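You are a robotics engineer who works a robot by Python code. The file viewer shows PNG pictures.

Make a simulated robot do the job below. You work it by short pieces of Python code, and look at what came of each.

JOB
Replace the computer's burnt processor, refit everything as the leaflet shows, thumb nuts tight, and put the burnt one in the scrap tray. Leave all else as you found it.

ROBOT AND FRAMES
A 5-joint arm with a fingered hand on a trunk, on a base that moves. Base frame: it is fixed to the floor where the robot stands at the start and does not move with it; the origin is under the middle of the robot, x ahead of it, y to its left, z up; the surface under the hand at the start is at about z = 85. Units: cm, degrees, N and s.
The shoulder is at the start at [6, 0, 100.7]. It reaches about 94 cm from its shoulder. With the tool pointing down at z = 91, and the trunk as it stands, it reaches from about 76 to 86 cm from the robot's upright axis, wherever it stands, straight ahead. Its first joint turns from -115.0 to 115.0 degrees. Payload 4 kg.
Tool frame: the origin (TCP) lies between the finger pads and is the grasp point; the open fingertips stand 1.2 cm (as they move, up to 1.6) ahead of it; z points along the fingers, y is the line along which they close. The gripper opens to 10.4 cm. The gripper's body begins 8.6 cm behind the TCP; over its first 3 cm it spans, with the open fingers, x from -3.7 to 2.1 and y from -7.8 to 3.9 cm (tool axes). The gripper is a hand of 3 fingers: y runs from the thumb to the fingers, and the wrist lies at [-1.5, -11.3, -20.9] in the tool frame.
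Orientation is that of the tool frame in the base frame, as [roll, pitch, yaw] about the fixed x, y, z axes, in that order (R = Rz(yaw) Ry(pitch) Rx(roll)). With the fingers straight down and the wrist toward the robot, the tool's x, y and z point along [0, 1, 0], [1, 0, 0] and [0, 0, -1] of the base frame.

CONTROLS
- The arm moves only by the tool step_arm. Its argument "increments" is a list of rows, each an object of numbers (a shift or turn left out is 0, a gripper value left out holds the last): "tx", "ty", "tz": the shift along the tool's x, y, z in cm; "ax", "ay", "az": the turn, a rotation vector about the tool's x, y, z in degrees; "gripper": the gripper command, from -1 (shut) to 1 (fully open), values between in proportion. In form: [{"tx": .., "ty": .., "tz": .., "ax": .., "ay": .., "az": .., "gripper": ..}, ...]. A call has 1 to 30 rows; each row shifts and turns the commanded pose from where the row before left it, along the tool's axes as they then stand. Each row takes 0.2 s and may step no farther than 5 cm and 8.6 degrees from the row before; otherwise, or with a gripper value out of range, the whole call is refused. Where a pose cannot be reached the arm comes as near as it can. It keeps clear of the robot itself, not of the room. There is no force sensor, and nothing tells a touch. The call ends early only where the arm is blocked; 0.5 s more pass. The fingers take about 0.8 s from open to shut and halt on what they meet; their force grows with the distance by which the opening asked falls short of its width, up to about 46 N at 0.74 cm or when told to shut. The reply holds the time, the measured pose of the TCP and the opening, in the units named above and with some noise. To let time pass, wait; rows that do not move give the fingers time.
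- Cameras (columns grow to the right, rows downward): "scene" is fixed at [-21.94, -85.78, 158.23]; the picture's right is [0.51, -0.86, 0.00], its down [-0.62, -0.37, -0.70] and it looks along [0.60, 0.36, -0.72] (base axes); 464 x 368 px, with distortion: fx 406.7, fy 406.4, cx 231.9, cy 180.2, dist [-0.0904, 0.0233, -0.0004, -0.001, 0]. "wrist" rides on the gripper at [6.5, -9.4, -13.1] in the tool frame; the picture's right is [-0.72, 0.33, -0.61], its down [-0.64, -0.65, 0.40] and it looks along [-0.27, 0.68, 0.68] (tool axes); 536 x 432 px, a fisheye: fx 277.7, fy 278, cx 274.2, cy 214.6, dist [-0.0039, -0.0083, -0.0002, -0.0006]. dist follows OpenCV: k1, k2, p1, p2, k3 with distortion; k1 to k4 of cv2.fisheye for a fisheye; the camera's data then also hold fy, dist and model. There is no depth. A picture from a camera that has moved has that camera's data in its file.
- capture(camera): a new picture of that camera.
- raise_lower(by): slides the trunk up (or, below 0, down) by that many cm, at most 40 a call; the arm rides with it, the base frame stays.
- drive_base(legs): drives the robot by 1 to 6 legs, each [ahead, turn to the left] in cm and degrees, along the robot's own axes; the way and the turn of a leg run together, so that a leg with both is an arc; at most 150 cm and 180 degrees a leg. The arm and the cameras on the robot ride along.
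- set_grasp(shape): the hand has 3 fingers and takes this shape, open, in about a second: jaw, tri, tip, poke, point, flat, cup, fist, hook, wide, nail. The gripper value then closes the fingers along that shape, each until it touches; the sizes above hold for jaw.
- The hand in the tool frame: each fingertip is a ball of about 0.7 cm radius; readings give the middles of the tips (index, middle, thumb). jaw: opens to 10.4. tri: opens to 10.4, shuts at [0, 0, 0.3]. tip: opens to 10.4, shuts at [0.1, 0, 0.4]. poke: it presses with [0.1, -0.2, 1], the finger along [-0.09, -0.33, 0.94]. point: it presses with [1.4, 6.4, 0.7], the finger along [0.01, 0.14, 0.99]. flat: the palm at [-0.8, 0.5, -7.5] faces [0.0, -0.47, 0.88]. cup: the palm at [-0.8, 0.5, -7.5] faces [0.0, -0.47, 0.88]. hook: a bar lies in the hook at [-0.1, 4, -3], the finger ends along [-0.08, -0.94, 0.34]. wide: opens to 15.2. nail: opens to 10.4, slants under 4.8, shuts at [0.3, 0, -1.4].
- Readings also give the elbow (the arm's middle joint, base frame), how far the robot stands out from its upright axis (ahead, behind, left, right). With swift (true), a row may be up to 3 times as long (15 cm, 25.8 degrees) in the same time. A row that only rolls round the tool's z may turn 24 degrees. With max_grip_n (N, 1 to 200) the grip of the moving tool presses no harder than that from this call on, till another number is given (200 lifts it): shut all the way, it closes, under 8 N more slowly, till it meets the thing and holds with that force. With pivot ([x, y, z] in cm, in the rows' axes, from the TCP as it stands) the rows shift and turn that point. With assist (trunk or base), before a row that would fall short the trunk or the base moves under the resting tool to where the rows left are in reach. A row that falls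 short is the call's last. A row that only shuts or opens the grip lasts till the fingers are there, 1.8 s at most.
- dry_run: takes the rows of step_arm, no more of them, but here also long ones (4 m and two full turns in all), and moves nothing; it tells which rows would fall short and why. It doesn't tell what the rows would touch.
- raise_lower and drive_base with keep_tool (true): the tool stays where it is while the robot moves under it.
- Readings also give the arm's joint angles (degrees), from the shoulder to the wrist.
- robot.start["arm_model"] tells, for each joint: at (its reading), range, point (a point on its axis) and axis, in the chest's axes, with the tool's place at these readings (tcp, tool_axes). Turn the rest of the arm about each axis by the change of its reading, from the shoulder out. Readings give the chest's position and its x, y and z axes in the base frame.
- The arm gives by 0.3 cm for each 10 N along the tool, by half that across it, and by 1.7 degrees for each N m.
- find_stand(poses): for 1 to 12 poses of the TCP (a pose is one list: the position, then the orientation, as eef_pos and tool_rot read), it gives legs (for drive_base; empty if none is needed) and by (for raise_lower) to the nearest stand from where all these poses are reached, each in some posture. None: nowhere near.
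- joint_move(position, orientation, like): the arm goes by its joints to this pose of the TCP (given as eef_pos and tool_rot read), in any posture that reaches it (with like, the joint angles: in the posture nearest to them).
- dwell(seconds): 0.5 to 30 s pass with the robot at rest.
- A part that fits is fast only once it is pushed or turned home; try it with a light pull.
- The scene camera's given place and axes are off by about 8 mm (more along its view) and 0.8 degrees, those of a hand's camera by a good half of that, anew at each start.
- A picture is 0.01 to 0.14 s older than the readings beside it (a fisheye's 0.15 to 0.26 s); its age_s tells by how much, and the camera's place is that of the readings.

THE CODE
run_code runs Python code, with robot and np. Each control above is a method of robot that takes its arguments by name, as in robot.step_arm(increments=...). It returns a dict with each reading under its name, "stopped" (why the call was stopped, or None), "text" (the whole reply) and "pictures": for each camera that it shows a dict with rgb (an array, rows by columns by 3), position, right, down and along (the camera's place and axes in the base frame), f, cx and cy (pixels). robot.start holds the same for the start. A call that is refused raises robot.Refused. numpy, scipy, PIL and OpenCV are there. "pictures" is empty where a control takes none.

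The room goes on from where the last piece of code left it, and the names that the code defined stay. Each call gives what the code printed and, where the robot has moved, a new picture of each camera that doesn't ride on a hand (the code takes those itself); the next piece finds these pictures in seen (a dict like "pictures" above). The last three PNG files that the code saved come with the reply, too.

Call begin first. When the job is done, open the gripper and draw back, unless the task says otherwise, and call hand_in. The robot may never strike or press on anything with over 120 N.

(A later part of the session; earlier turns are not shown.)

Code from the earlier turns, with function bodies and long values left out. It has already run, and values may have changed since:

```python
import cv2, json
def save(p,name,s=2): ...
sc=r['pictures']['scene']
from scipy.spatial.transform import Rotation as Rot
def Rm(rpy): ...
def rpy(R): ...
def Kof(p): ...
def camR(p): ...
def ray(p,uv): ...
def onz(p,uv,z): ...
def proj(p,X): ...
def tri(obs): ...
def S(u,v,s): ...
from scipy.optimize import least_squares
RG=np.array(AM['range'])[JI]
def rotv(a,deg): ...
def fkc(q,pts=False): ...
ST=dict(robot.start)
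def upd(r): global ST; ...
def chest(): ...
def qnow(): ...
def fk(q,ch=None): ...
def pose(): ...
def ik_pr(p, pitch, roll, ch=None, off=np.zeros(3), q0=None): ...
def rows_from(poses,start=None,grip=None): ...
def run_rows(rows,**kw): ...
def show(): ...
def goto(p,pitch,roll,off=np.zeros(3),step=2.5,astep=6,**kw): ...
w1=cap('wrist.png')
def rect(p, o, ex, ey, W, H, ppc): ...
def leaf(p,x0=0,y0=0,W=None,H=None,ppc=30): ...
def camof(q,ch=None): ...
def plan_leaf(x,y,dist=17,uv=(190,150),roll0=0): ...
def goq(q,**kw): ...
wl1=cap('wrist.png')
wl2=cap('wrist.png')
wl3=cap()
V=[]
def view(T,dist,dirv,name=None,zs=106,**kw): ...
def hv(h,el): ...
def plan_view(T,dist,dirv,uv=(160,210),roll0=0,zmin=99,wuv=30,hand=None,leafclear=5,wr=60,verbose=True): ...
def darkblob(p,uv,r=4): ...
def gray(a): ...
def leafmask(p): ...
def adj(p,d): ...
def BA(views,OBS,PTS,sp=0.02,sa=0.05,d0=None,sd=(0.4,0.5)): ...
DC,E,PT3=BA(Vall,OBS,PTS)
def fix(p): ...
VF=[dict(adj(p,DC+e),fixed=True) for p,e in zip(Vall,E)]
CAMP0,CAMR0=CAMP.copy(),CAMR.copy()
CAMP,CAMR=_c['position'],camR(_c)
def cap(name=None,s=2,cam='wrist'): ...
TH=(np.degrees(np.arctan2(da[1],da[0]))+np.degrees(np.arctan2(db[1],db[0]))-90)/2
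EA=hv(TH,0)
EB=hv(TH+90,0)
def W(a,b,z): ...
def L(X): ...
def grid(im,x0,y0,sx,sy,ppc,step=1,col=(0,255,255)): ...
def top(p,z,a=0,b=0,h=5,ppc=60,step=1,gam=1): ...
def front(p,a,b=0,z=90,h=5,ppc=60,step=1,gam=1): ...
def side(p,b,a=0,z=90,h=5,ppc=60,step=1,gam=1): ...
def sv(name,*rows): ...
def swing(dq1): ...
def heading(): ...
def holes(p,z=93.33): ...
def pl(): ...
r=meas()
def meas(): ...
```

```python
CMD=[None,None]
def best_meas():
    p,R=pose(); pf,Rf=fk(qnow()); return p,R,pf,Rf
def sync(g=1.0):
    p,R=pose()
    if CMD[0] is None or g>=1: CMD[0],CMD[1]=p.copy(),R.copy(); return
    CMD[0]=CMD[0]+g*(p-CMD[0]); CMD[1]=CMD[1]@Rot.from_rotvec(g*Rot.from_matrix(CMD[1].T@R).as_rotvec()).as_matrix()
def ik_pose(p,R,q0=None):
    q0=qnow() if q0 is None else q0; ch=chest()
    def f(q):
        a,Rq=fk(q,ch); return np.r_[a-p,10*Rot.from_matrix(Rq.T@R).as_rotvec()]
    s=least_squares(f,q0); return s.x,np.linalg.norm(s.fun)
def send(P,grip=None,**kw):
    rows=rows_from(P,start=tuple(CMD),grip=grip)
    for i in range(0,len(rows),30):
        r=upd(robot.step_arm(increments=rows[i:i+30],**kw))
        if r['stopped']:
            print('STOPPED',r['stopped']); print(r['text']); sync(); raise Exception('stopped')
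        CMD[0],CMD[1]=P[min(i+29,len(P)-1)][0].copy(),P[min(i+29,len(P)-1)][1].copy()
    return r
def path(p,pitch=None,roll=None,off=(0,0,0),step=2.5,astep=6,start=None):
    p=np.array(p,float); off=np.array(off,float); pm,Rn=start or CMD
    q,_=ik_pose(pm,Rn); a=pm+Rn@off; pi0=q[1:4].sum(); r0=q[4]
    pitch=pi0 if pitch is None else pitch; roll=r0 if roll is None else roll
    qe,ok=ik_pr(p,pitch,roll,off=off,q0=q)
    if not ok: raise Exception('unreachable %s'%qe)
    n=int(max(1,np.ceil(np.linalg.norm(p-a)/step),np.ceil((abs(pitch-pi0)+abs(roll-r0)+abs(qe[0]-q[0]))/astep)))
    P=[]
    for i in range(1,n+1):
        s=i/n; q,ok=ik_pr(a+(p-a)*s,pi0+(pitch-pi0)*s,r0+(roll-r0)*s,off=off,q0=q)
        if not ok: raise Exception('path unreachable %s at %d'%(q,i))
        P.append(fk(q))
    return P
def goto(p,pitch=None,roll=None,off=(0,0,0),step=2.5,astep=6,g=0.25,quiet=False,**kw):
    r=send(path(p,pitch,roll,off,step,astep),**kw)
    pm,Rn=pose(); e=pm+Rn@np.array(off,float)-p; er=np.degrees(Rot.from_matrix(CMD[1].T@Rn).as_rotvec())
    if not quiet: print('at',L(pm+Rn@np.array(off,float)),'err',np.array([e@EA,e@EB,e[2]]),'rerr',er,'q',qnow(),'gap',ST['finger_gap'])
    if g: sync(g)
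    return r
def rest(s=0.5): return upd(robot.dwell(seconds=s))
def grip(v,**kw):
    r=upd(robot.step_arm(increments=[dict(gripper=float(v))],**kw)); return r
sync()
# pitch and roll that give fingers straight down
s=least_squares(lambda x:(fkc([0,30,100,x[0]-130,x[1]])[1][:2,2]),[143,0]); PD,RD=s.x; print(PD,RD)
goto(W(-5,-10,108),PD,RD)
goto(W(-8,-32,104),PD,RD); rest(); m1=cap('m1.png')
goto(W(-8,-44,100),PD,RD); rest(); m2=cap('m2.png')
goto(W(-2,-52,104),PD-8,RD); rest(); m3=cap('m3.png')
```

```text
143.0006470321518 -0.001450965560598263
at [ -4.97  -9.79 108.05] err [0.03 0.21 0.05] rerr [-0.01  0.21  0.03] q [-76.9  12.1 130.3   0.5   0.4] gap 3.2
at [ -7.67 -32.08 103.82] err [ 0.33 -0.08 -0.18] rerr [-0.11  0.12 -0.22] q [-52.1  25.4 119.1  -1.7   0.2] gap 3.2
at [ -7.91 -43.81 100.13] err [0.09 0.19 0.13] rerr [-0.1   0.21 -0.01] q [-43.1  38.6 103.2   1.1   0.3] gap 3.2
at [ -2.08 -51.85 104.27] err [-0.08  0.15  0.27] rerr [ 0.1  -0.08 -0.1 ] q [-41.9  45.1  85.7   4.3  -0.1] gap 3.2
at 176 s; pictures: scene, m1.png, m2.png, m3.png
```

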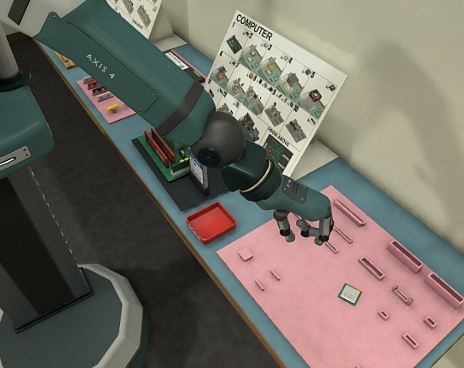

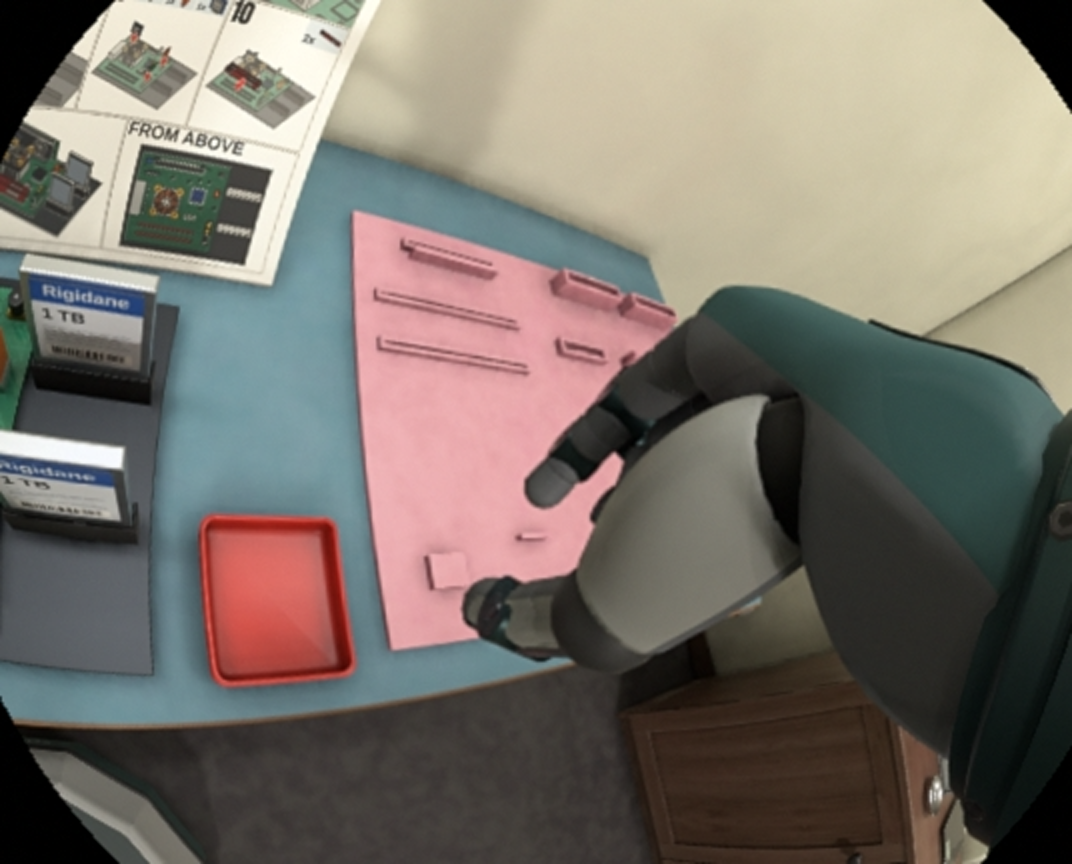

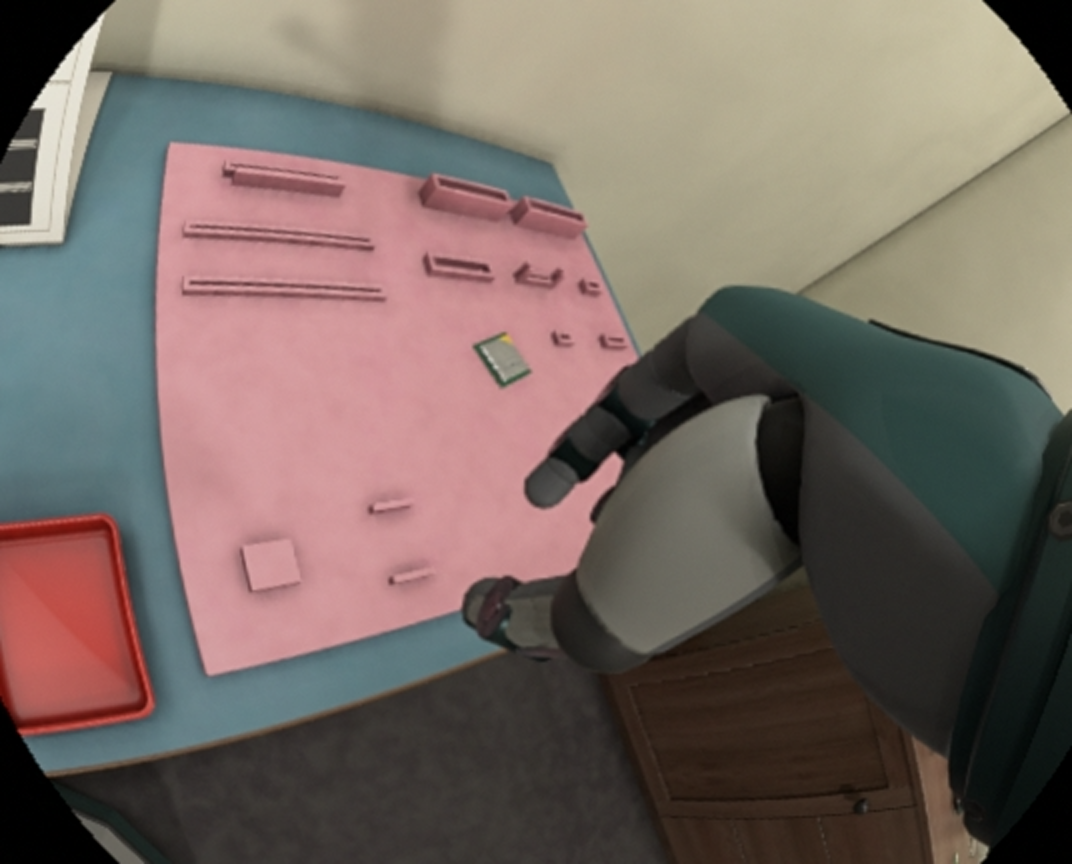

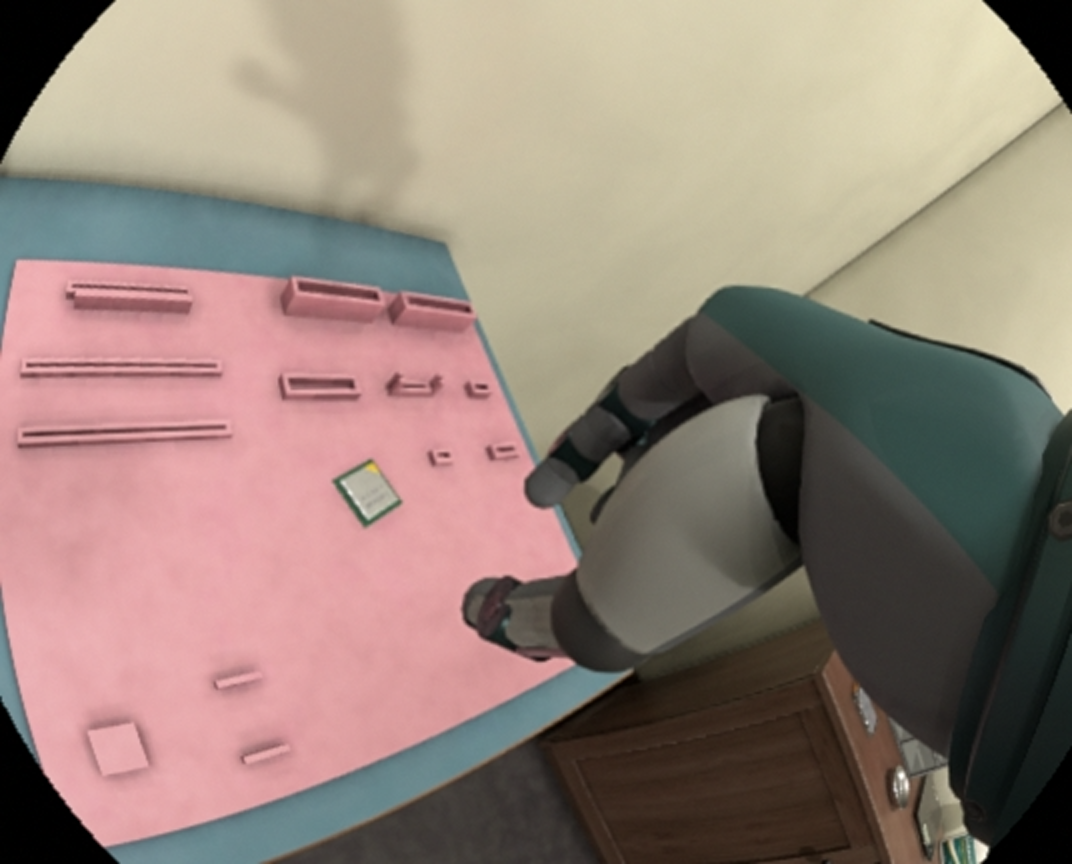

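```python
for n,o in dict(matNL=[(m1,(392,649)),(m2,(209,674)),(m3,(108,847))],matFL=[(m1,(354,211)),(m2,(170,143)),(m3,(17,260))],
  padNL=[(m1,(434,590)),(m2,(252,591)),(m3,(102,776))],padFL=[(m1,(429,555)),(m2,(244,545)),(m3,(89,731))],padNR=[(m2,(299,583)),(m3,(148,766))],
  cpuG=[(m2,(506,332)),(m3,(371,459))],cpuL=[(m2,(474,345)),(m3,(333,480))],cpuN=[(m2,(504,388)),(m3,(366,527))],cpuR=[(m2,(531,372)),(m3,(402,501))],
  r1=[(m1,(532,536)),(m2,(392,505)),(m3,(238,679))],r2=[(m2,(411,574)),(m3,(267,751))],trayNR=[(m1,(350,670)),(m2,(150,715))],trayFR=[(m1,(334,521)),(m2,(111,519))]).items():
    X,e=tri([(p,S(*uv,2)) for p,uv in o]); print(n,L(X),e)
sv('a.png',top(m2,85.8,0,-45,h=20,ppc=30,step=2))
sv('b.png',[top(m2,86.5,-7,-38,h=8,ppc=40),top(m3,86.5,-7,-38,h=8,ppc=40)],[top(m2,86.,6.5,-58,h=4,ppc=80),top(m3,86.,6.5,-58,h=4,ppc=80)])
```

```text
matNL [ -9.91 -36.06  83.25] [0.22 0.66 0.7 ]
matFL [ 24.35 -33.52  85.67] [0.04 0.08 0.04]
padNL [ -6.39 -38.04  86.58] [0.08 0.13 0.06]
padFL [ -4.19 -38.06  86.52] [0.08 0.16 0.1 ]
padNR [ -6.26 -40.52  86.72] [0.04 0.04]
cpuG [  9.13 -58.53  86.72] [0.03 0.03]
cpuL [  7.86 -55.44  86.49] [0.05 0.05]
cpuN [  4.48 -56.82  86.64] [0. 0.]
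cpuR [  6.3  -60.55  85.91] [0.03 0.03]
r1 [ -2.81 -46.66  86.24] [0.08 0.11 0.08]
r2 [ -6.74 -46.87  86.33] [0.09 0.09]
trayNR [-11.01 -31.94  86.92] [0.11 0.11]
trayFR [ -2.5  -31.7   87.14] [0.01 0.01]
at 176 s; pictures: a.png, b.png
```

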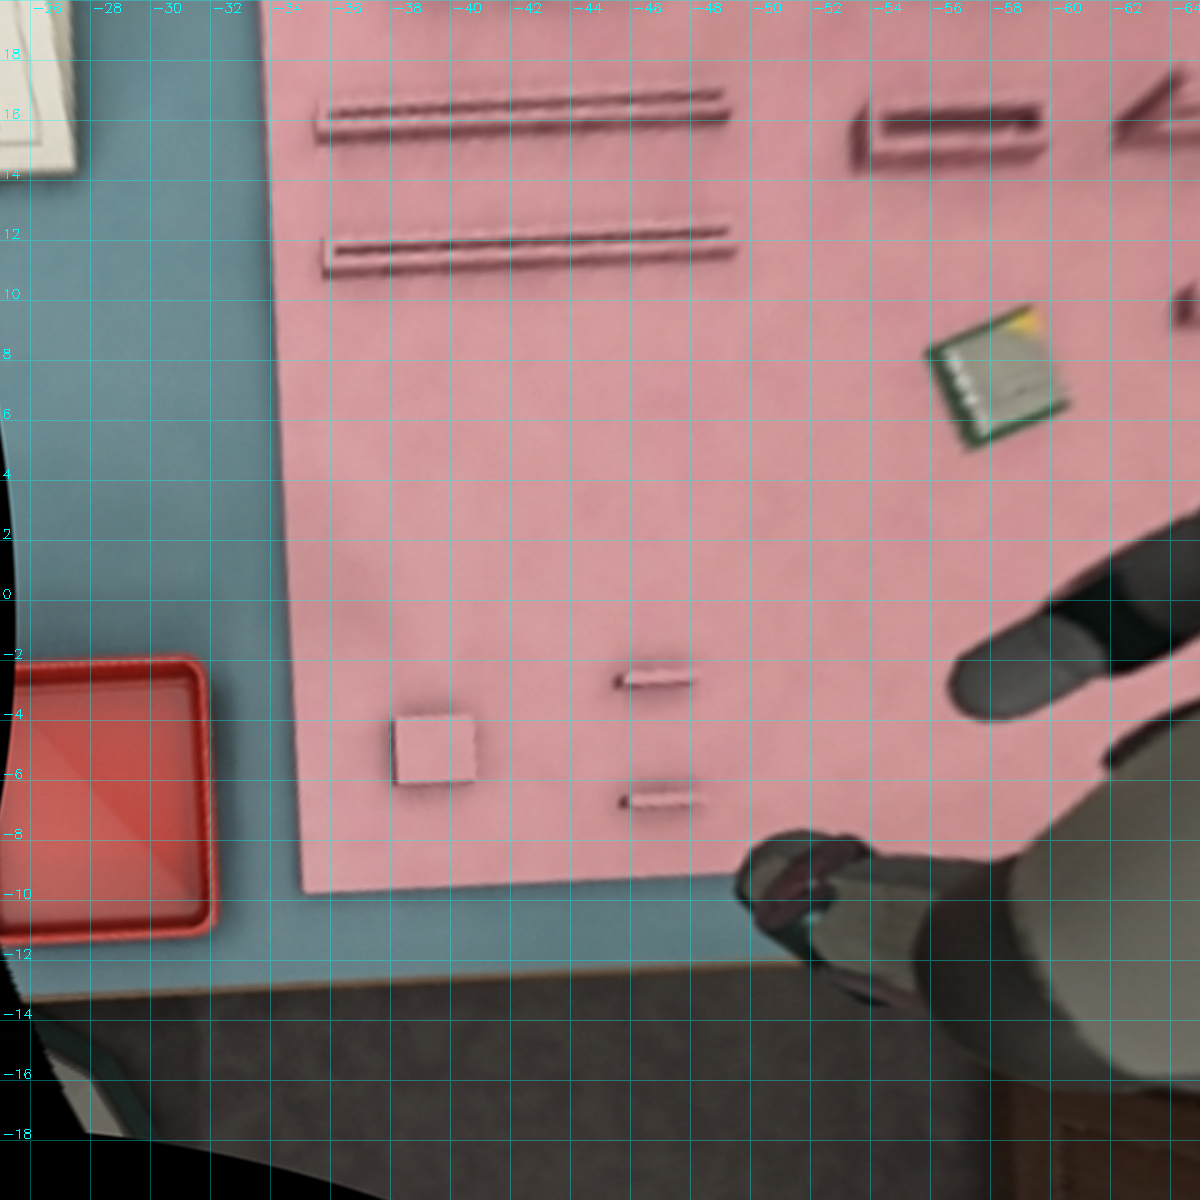

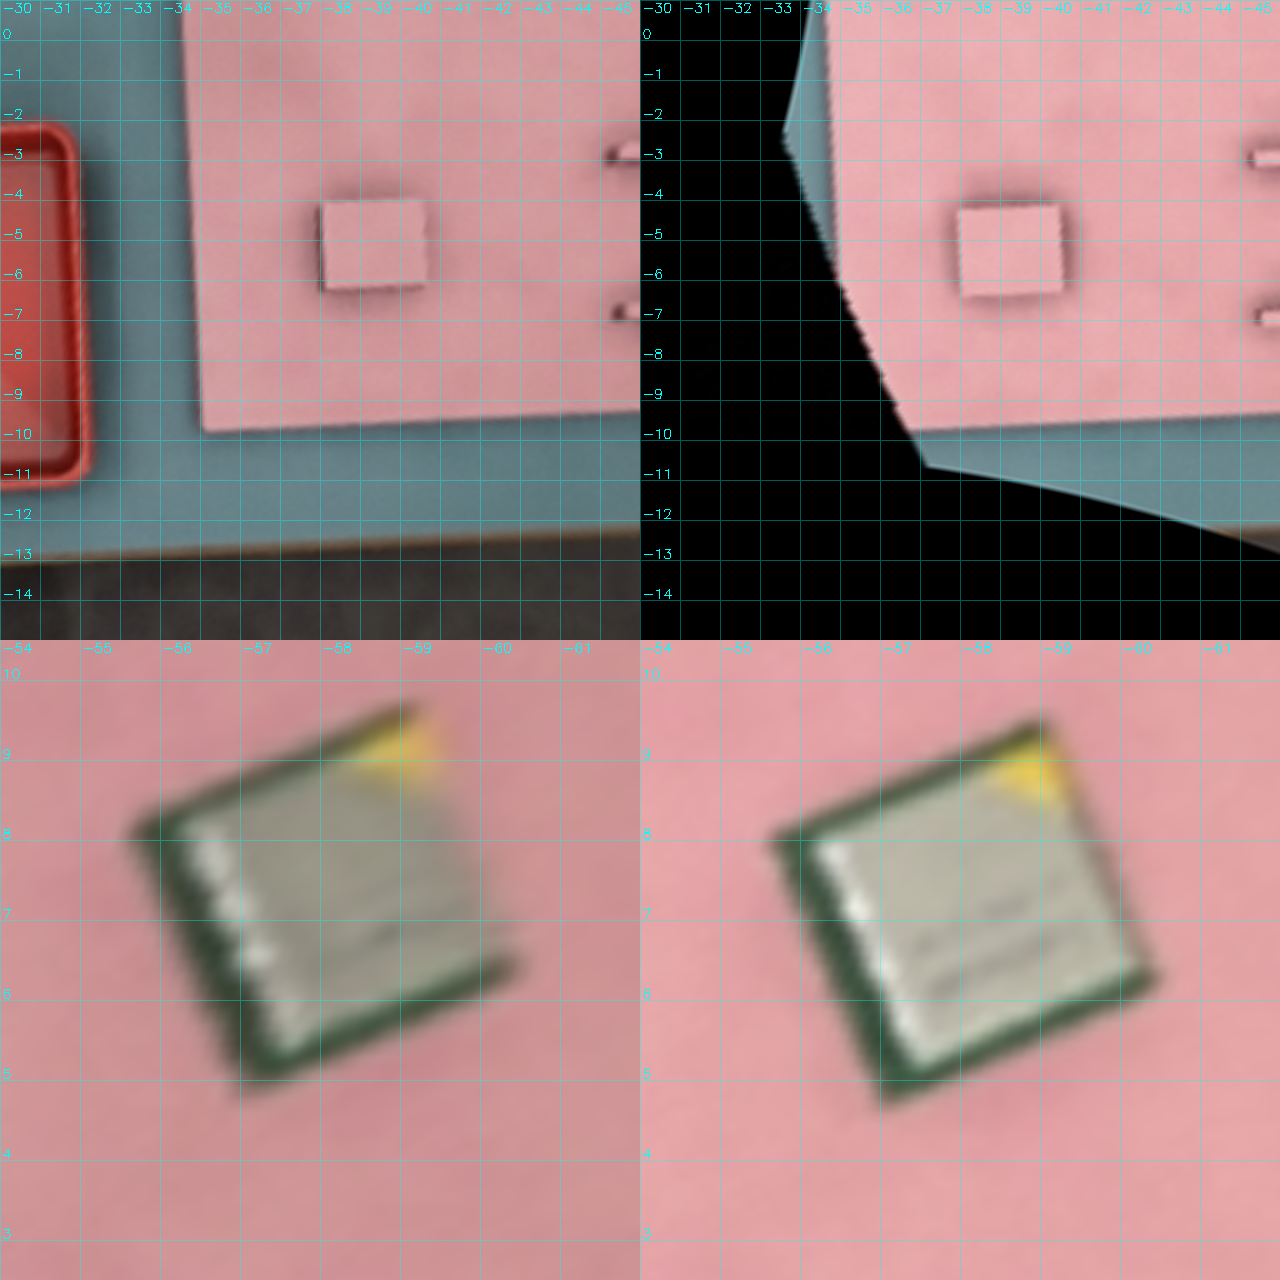

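```python
OFF=np.array([0,0,0.37])
def ik_pinch(P,psi,tau=0,off=OFF,q0=None):
    # psi: heading of the pinch line relative to the board axis; tau: fingers lower than thumb
    q0=np.array(qnow() if q0 is None else q0,float); ch=chest(); yv=hv(TH+psi,tau)
    def f(q):
        a,R=fk(q,ch); return np.r_[a+R@off-P,10*(R[:,1]-yv)]
    s=least_squares(f,q0,xtol=1e-10,ftol=1e-10); q=s.x
    if np.linalg.norm(s.fun)>0.01 or np.any(q<RG[:,0]) or np.any(q>RG[:,1]): raise Exception('pinch unreachable %s'%q)
    return q
def relhead(P):
    q,_=ik_pr(P,PD,RD,off=OFF); R=fk(q)[1]; return np.degrees(np.arctan2(R[1,1],R[0,1]))-TH
def cur_pinch(off=OFF):
    y=CMD[1][:,1]; return CMD[0]+CMD[1]@off,np.degrees(np.arctan2(y[1],y[0]))-TH,-np.degrees(np.arcsin(y[2]))
def ppath(P,psi,tau=0,off=OFF,step=1.0,astep=3.5,start=None):
    pm,Rn=start or CMD; y=Rn[:,1]
    a=pm+Rn@off; p0=np.degrees(np.arctan2(y[1],y[0]))-TH; t0=-np.degrees(np.arcsin(y[2])); q,_=ik_pose(pm,Rn)
    n=int(max(1,np.ceil(np.linalg.norm(P-a)/step),np.ceil((abs(psi-p0)+abs(tau-t0))/astep))); out=[]
    for i in range(1,n+1):
        s=i/n; q=ik_pinch(a+(P-a)*s,p0+(psi-p0)*s,t0+(tau-t0)*s,off,q); out.append(fk(q))
    return out
def pgo(P,psi,tau=0,off=OFF,step=1.0,astep=3.5,g=0,quiet=True,**kw):
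    r=send(ppath(np.array(P,float),psi,tau,off,step,astep),**kw)
    if not quiet: rep(off)
    if g: sync(g)
    return r
def rep(off=OFF):
    pm,Rn=pose(); e=pm+Rn@off-CMD[0]-CMD[1]@off; ft=np.array(ST['fingertips'])
    print('at',L(pm+Rn@off),'err',np.array([e@EA,e@EB,e[2]]),'rerr',np.degrees(Rot.from_matrix(CMD[1].T@Rn).as_rotvec()),'gap',ST['finger_gap'],'tips',ft[0],ft[2])
NP={'FL':(2.53,2.52),'FR':(2.53,-2.52),'NL':(-2.53,2.52),'NR':(-2.53,-2.52)}
for psi in(-35,-25,0,25,35):
    q=ik_pinch(W(*NP['NR'],93),psi,q0=[-86,35,110,0,0]); p,R=fk(q); print(psi,q,q[1:4].sum(),'tilt',np.degrees(np.arccos(-R[2,2])),'cam',L(p+R@CAMP))
goto(W(-5,-30,106),PD,RD); goto(W(*NP['NR'],104),PD,RD,off=OFF)
grip(-0.45)
goto(W(*NP['NR'],96),PD,RD,off=OFF); rest(); rep()
w=cap(); print(holes(w))
def crop(p,X,h=70,s=5,gam=1):
    u,v=np.round(proj(p,X)[0]).astype(int); im=cv2.copyMakeBorder(p['rgb'],h,h,h,h,cv2.BORDER_CONSTANT)[v:v+2*h,u:u+2*h]
    if gam!=1: im=(255*(im/255.)**gam).astype(np.uint8)
    return cv2.resize(im,None,fx=s,fy=s,interpolation=cv2.INTER_CUBIC),(u-h,v-h,s)
def mark(cr,p,X,col=(0,255,255),r=2):
    im,(u0,v0,s)=cr
    for uv in proj(p,X): cv2.circle(im,(int(round((uv[0]-u0+.5)*s-.5)),int(round((uv[1]-v0+.5)*s-.5))),r,col,-1)
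def tipsW(p=None):
    a,R=pose() if p is None else (p['position']-camR(p)@CAMR.T@CAMP,camR(p)@CAMR.T)
    return a+np.array(ST['fingertips'])@R.T
def ballring(p,X,r=0.7,n=24):
    d=X-p['position']; d/=np.linalg.norm(d); e1=np.cross(d,[0,0,1.]); e1/=np.linalg.norm(e1); e2=np.cross(d,e1)
    t=np.linspace(0,2*np.pi,n,endpoint=False); return X+r*(np.cos(t)[:,None]*e1+np.sin(t)[:,None]*e2)
def ring(X,r,n=24):
    t=np.linspace(0,2*np.pi,n,endpoint=False); return X+r*(np.cos(t)[:,None]*EA+np.sin(t)[:,None]*EB)
def handcrop(p,h=80,s=6,gam=0.75):
    a=p['position']-camR(p)@CAMR.T@CAMP
    cr=crop(p,a+[0,0,-0.5],h,s,gam); T=tipsW(p)
    for i in(0,2): mark(cr,p,ballring(p,T[i]),r=1)
    return cr
cr=handcrop(w,90,6)
for k in NP: mark(cr,w,ring(W(*NP[k],93.33),0.9),(255,0,0),1)
sv('a.png',cr[0])
```

```text
-35 [-83.62  39.74 132.34 -35.89  38.25] 136.18277516960188 tilt 25.37044091299317 cam [-10.33   2.34 107.48]
-25 [-84.24  38.09 129.67 -27.66  25.68] 140.0965005382216 tilt 16.13396124701511 cam [-10.07   3.03 107.37]
0 [-86.26  37.09 126.55 -20.7   -3.42] 142.94562363314103 tilt 2.0630429414253877 cam [-11.71   3.71 106.08]
25 [-88.65  37.61 129.15 -28.52 -32.4 ] 138.24462112170153 tilt 20.90538728431132 cam [-15.13   2.77 103.36]
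35 [-89.66  39.07 131.99 -37.86 -44.92] 133.20727377275114 tilt 30.97855708397938 cam [-16.81   1.86 101.43]
at [ -5.09 -30.09 106.18] err [-0.09 -0.09  0.18] rerr [-0.11  0.01  0.03] q [-55.5  23.8 116.6   2.6  -0.1] gap 3.2
at [ -2.59  -2.53 103.98] err [-0.06 -0.01 -0.02] rerr [0.1  0.1  0.29] q [-85.9  19.3 128.1  -4.3   0.2] gap 3.2
at [-2.53 -2.44 95.88] err [-0.    0.08 -0.12] rerr [-0.1   0.21 -0.02] q [-86.1  32.2 127.6 -16.9   0.2] gap 2.62
at [-2.62 -2.43 96.06] err [-0.09  0.07  0.09] rerr [-0.08  0.16 -0.01] gap 2.62 tips [-0.06  2.08  0.44] [-0.09 -2.23  0.31]
{'FL': array([2.49, 2.41]), 'FR': array([ 2.5 , -2.62]), 'NL': array([-2.52,  2.42]), 'NR': array([-2.54, -2.61])}
at 184 s; pictures: scene, a.png
```

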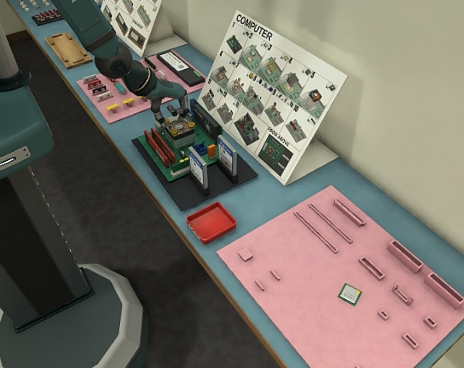

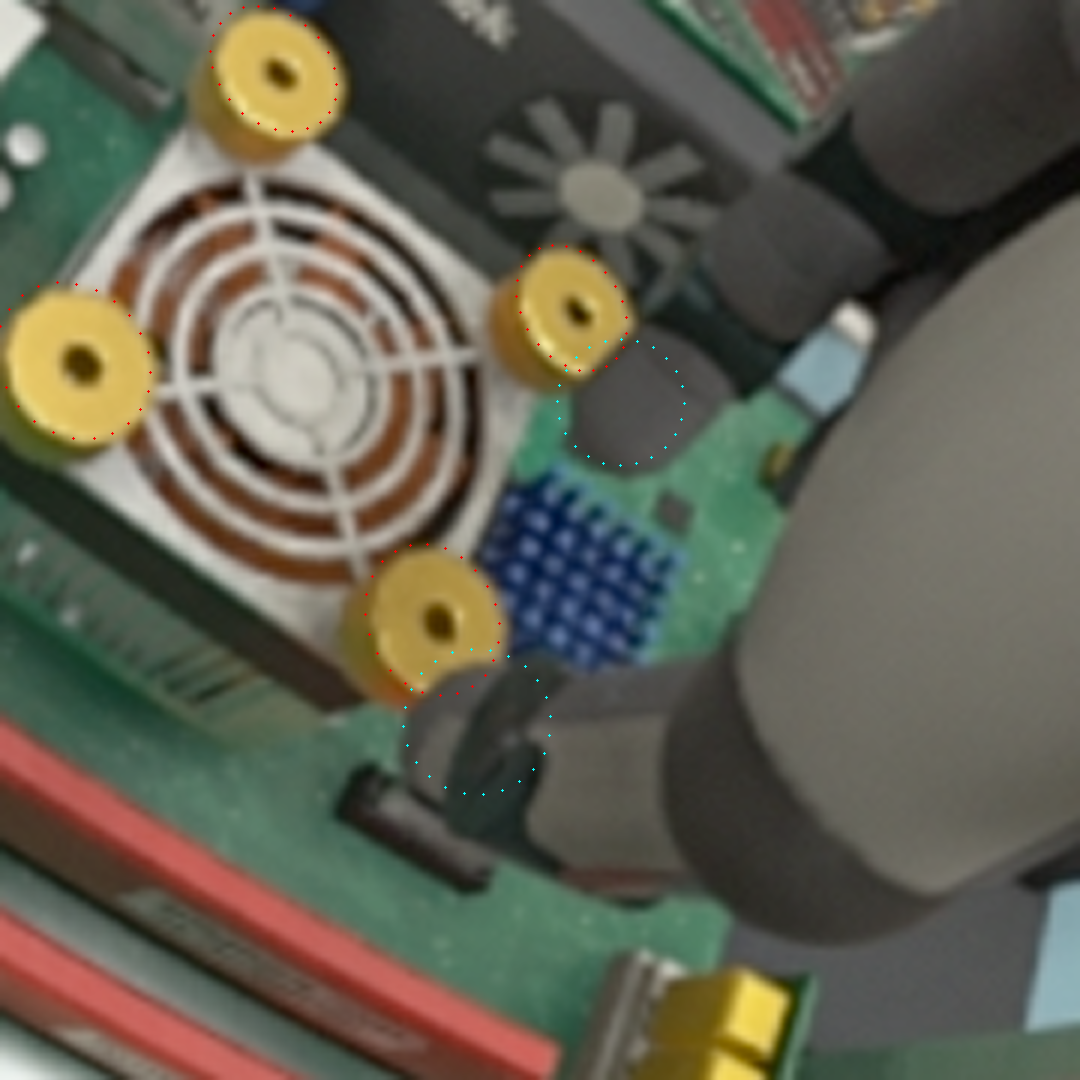

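```python
P=W(*NP['NR'],93.0); h0=relhead(P); print(h0)
pgo(P+[0,0,3],h0-25); pgo(P,h0-25,step=0.6); rest(); rep()
w_a=cap(); ca=handcrop(w_a,60,5)[0]
grip(-1,max_grip_n=15); rest(); rep()
w_b=cap(); cb=handcrop(w_b,60,5)[0]
print(holes(w_a),holes(w_b))
sv('a.png',[ca,cb])
```

```text
-2.9972866376174387
at [-2.54 -2.61 92.98] err [-0.01 -0.09 -0.02] rerr [-0.1 -0.1 -0. ] gap 2.62 tips [-0.06  2.08  0.44] [-0.09 -2.23  0.31]
at [-2.54 -2.76 92.94] err [-0.01 -0.24 -0.06] rerr [-0.1 -0.1 -0. ] gap 0.97 tips [0.43 1.2  0.51] [-0.04 -1.28  0.25]
{'FL': array([2.46, 2.54]), 'FR': array([ 2.45, -2.45]), 'NL': array([-2.49,  2.53]), 'NR': array([-2.52, -2.45])} {'FL': array([2.64, 2.48]), 'FR': array([ 2.63, -2.54]), 'NL': array([-2.37,  2.5 ]), 'NR': array([-2.45, -2.59])}
at 190 s; pictures: scene, a.png
```

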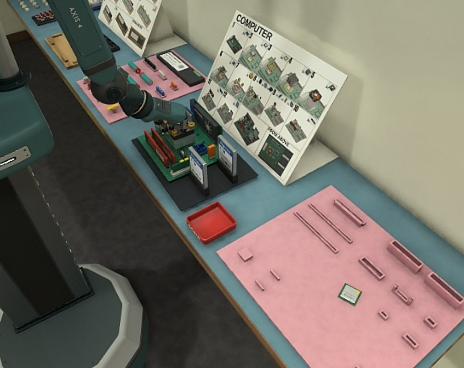

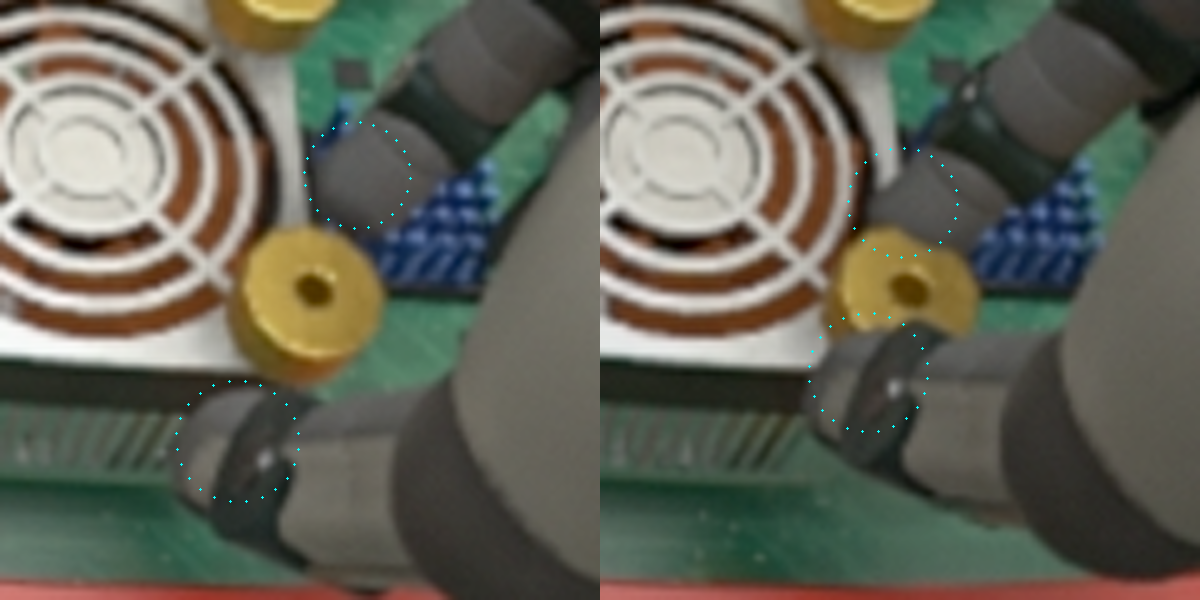

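```python
ims=[]; 
for d in(-12.5,0,12.5,25):
    pgo(P,h0+d,astep=2.5); rest(); rep(); w=cap(); print(holes(w)); ims.append(handcrop(w,50,5)[0])
grip(-0.45); rest(); rep(); w=cap(); print(holes(w)); ims.append(handcrop(w,50,5)[0])
pgo(P,h0-25); rest(); rep(); w_c=cap(); print(holes(w_c)); ims.append(handcrop(w_c,50,5)[0])
sv('a.png',ims[:3],ims[3:])
sv('b.png',[top(w_a,93.33,*NP['NR'],h=1.5,ppc=200,step=0),top(w_c,93.33,*NP['NR'],h=1.5,ppc=200,step=0)])
```

```text
at [-2.5  -2.83 93.01] err [ 0.03 -0.31  0.01] rerr [-0.4  -0.09 -0.01] gap 0.95 tips [0.31 1.2  0.49] [ 0.25 -1.38  0.3 ]
{'FL': array([2.52, 2.42]), 'FR': array([ 2.52, -2.63]), 'NL': array([-2.51,  2.44]), 'NR': array([-2.91, -2.63])}
at [-2.42 -2.85 93.  ] err [ 0.11 -0.33  0.  ] rerr [-0.2   0.15  0.5 ] gap 1.0 tips [0.31 1.2  0.49] [ 0.25 -1.38  0.3 ]
{'FL': array([2.51, 2.51]), 'FR': array([ 2.5 , -2.51]), 'NL': array([-2.48,  2.51]), 'NR': array([-2.88, -2.58])}
at [-2.26 -2.63 92.9 ] err [ 0.27 -0.11 -0.1 ] rerr [0.02 0.07 0.09] gap 0.99 tips [0.39 0.74 0.32] [-0.2  -0.97  0.07]
{'FL': array([2.38, 2.46]), 'FR': array([ 2.7 , -3.01]), 'NL': array([-2.61,  2.47]), 'NR': array([-2.74, -2.72])}
at [-3.03 -1.9  92.79] err [-0.5   0.62 -0.21] rerr [ 0.51  0.35 -0.29] gap 0.29 tips [0.47 0.08 0.28] [-1.   -0.05 -0.12]
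{'FL': array([3.34, 2.35]), 'FR': array([ 3.15, -2.69]), 'NL': array([-1.84,  2.46]), 'NR': array([-2.5 , -2.27])}
at [-2.44 -2.46 92.85] err [ 0.09  0.06 -0.15] rerr [ 0.1  -0.04 -0.  ] gap 3.0 tips [-0.05  2.15  0.42] [-0.02 -2.25  0.33]
{'FL': array([2.73, 2.25]), 'FR': array([ 2.28, -2.12]), 'NL': array([-2.32,  2.23]), 'NR': array([-2.31, -2.84])}
at [-2.42 -2.49 93.01] err [0.11 0.03 0.01] rerr [-0.2  -0.01 -0.  ] gap 2.94 tips [-0.05  2.15  0.42] [-0.02 -2.25  0.33]
{'FL': array([2.54, 2.28]), 'FR': array([ 2.55, -2.73]), 'NL': array([-2.45,  2.27]), 'NR': array([-2.47, -2.76])}
at 204 s; pictures: scene, a.png, b.png
```

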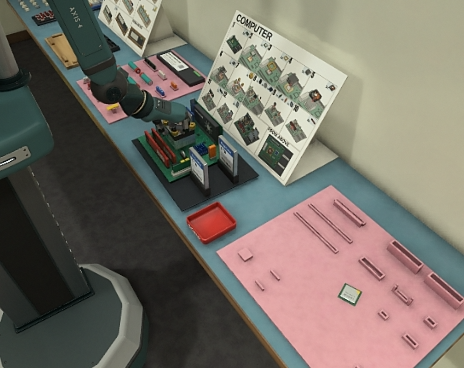

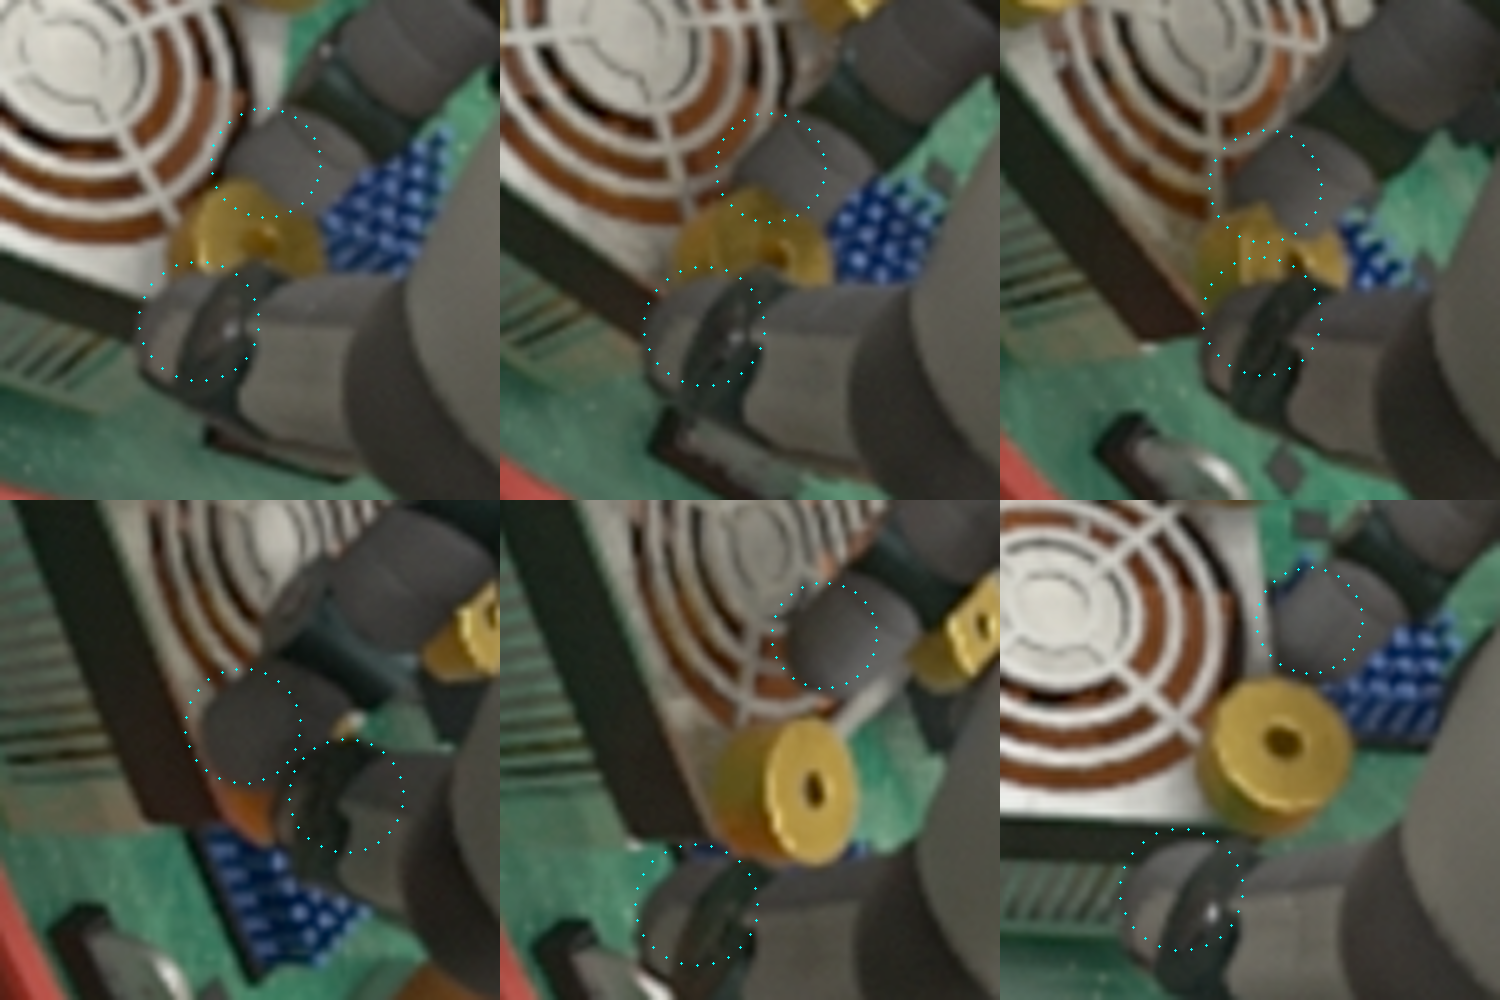

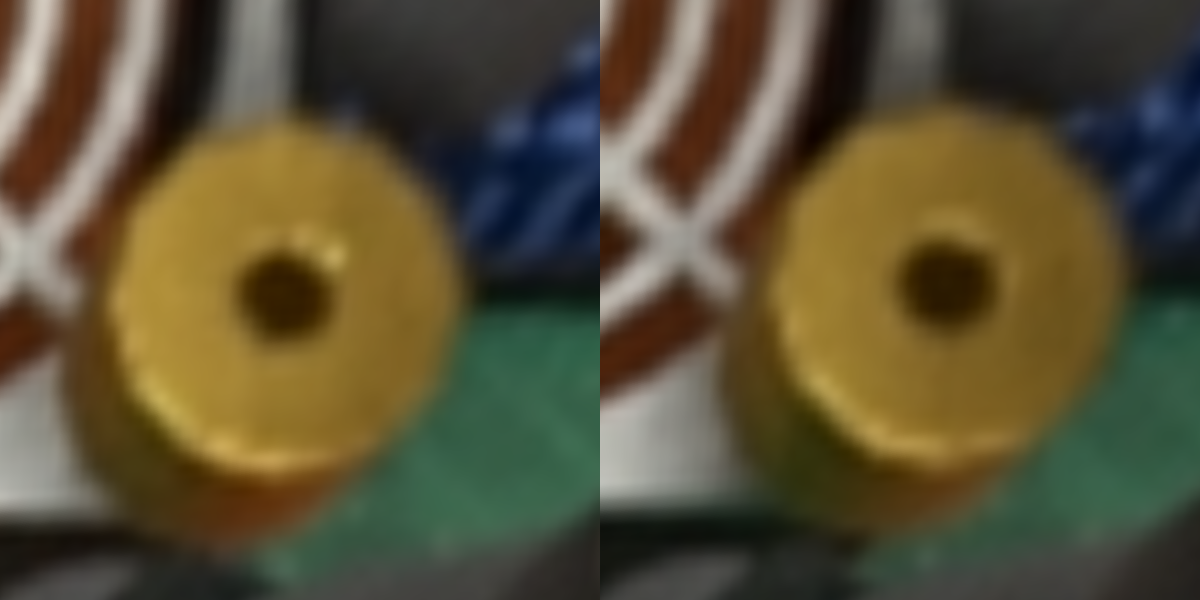

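```python
pgo(P+[0,0,4],h0-25); goto(W(-3,-3,101),PD,RD); rest(); u1=cap(); print(holes(u1))
goto(W(-1,-6,100),PD+8,RD-10); rest(); u2=cap(); print(holes(u2))
goto(W(-4,-3,100),PD-10,RD-25); rest(); u3=cap(); print(holes(u3))
for k in NP:
    X,e=tri([(p,darkblob(p,proj(p,PT3[k])[0],4)) for p in(u1,u2,u3)]); print(k,L(X),e)
sv('a.png',[top(VF[1],87,0,-6,h=16,ppc=20,step=2),top(u2,87,0,-6,h=16,ppc=20,step=2)])
sv('b.png',[front(VF[4],-3,gam=.7),front(u3,-3,gam=.7)])
```

```text
at [ -2.97  -2.98 101.02] err [0.03 0.02 0.02] rerr [ 0.1   0.11 -0.09] q [-85.5  24.2 129.  -10.1   0. ] gap 2.94
{'FL': array([2.52, 2.3 ]), 'FR': array([ 2.51, -2.68]), 'NL': array([-2.45,  2.28]), 'NR': array([-2.47, -2.71])}
at [ -0.93  -5.93 100.12] err [0.07 0.07 0.12] rerr [0.02 0.04 0.02] q [-82.9  28.9 118.4   3.6 -10. ] gap 2.94
{'FL': array([2.53, 2.24]), 'FR': array([ 2.55, -2.78]), 'NL': array([-2.45,  2.24]), 'NR': array([-2.43, -2.82])}
at [-3.92 -3.13 99.95] err [ 0.08 -0.13 -0.05] rerr [ 0.13 -0.11  0.13] q [-87.2  25.6 136.4 -29.  -25. ] gap 2.94
{'FL': array([2.53, 2.3 ]), 'FR': array([ 2.53, -2.7 ]), 'NL': array([-2.45,  2.29]), 'NR': array([-2.44, -2.71])}
FL [ 2.55  2.28 93.3 ] [0.02 0.04 0.02]
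FR [ 2.58 -2.74 93.26] [0.04 0.06 0.03]
NL [-2.44  2.26 93.31] [0.02 0.04 0.02]
NR [-2.43 -2.76 93.3 ] [0.04 0.07 0.04]
at 211 s; pictures: scene, a.png, b.png
```

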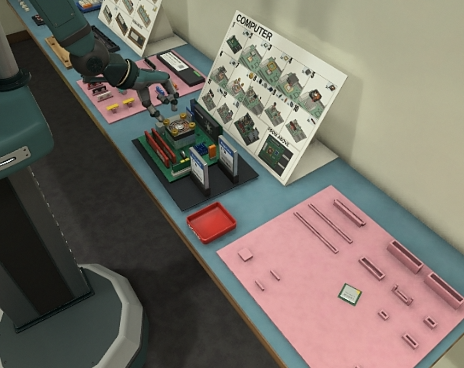

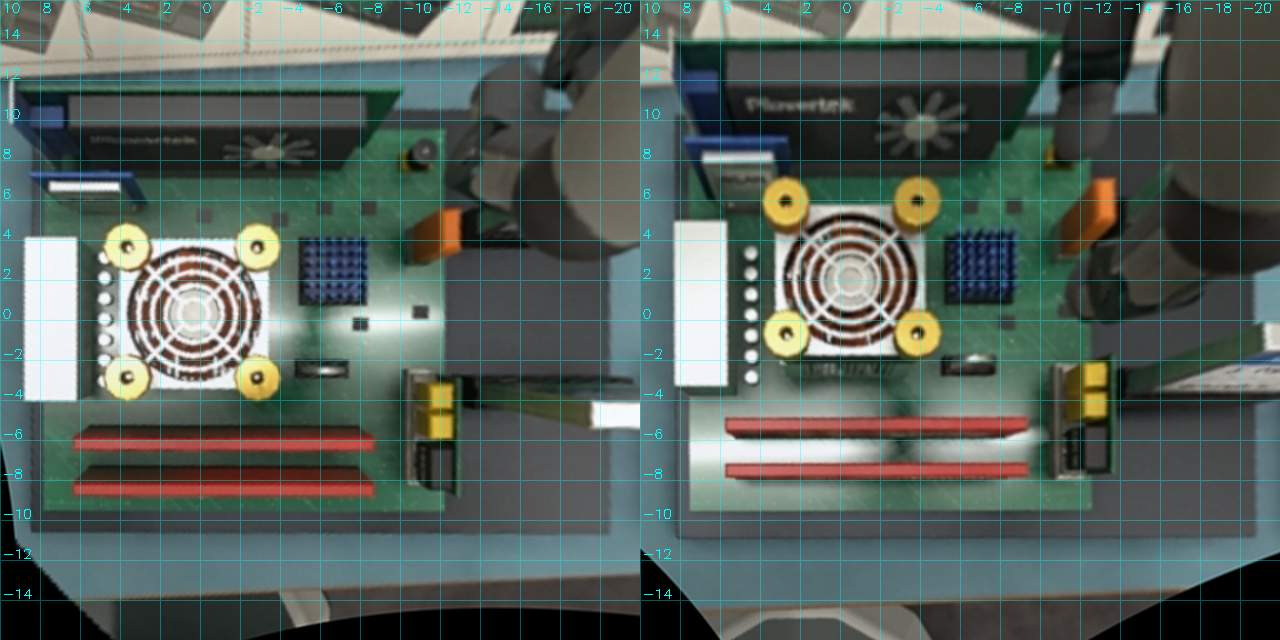

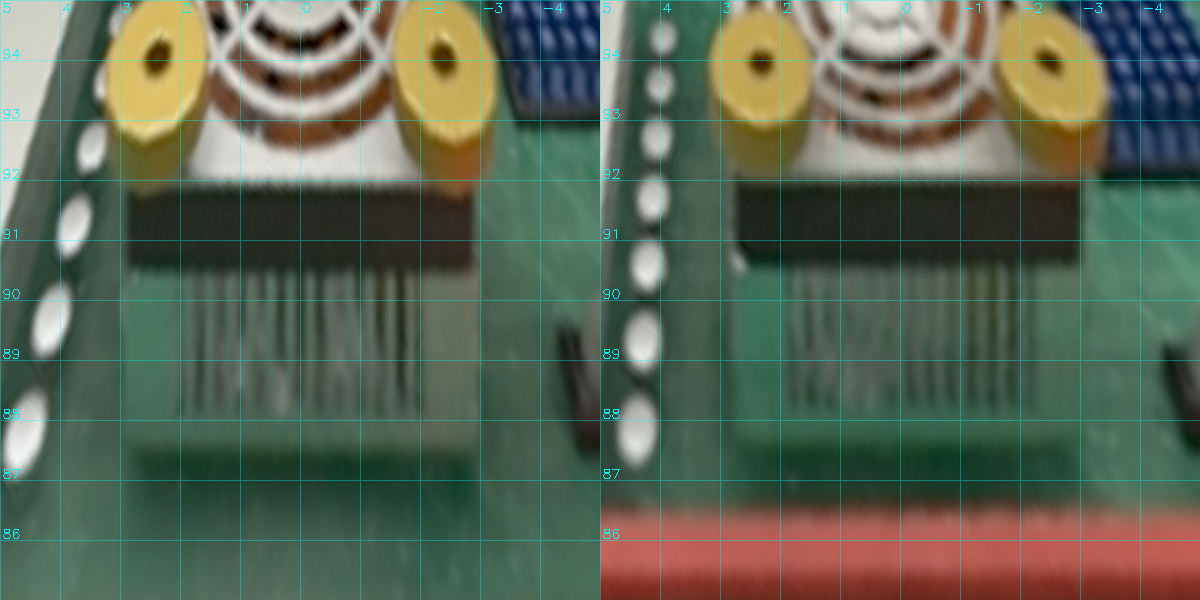

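```python
def f(q):
    p,R=fk(q); X=p+R@[0,0,-3]; d=X-sc['position']; D=np.linalg.norm(d); d/=D
    return np.r_[(D-24),(proj(sc,X)[0]-[232,184])/40,np.cross(R[:,0],d)*15,q[4]/100]
best=None
for r0 in(-60,0,60):
    s=least_squares(f,[-20,40,50,30,r0],bounds=(RG[:,0]+3,RG[:,1]-3))
    p,R,Pj=fkc(s.x,True); print(s.cost,s.x,s.x[1:4].sum(),fk(s.x)[0],proj(sc,fk(s.x)[0]),fk(s.x)[1][:,0]@sc['along'])
    if best is None or s.cost<best.cost: best=s
qs=best.x
def jgo(q,astep=4,step=3.5,g=0.25):
    q0,_=ik_pose(*CMD); n=int(max(1,np.ceil(np.abs(q-q0).sum()/astep/1.5),np.ceil(np.linalg.norm(fk(q)[0]-fk(q0)[0])/step*1.3)))
    r=send([fk(q0+(q-q0)*i/n) for i in range(1,n+1)]); sync(g); return r
goto(W(-10,-5,115),PD,RD); goto(W(-20,-35,128),PD-15,RD)
jgo(qs); rest(); show()
s1=cap('s1.png',3,cam='scene')
```

```text
0.1527334026310525 [-21.69  19.7   76.6   22.28 -55.12] 118.58594735500976 [ -9.2  -78.85 138.87] [[241.04 233.09]] 0.9999509471874386
0.15273340263105242 [-21.69  19.7   76.6   22.28 -55.12] 118.58594730286379 [ -9.2  -78.85 138.87] [[241.04 233.09]] 0.9999509471826941
0.7658099141051775 [-20.52  16.43  87.28  15.58 123.4 ] 119.28440305339325 [ -6.56 -79.97 140.49] [[279.94 193.4 ]] -0.9997970761374428
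at [-10.03  -5.02 114.97] err [-0.03 -0.02 -0.03] rerr [-0.21  0.01 -0.19] q [-82.   -5.3 136.9  11.3  -0.1] gap 2.94
at [-20.04 -34.71 127.99] err [-0.04  0.29 -0.01] rerr [0.   0.06 0.15] q [-39.9 -14.9 128.8  14.    0.1] gap 2.94
t 224.1 pos [-9.2, -78.9, 139.1] rot [170.4, 46.1, 30.0] gap 2.94 q [-21.6  19.5  76.6  22.3 -54.9] pitch 118.4 chest [0.43, -4.07, 122.47] hd -115.8
at 224 s; pictures: scene, s1.png
```

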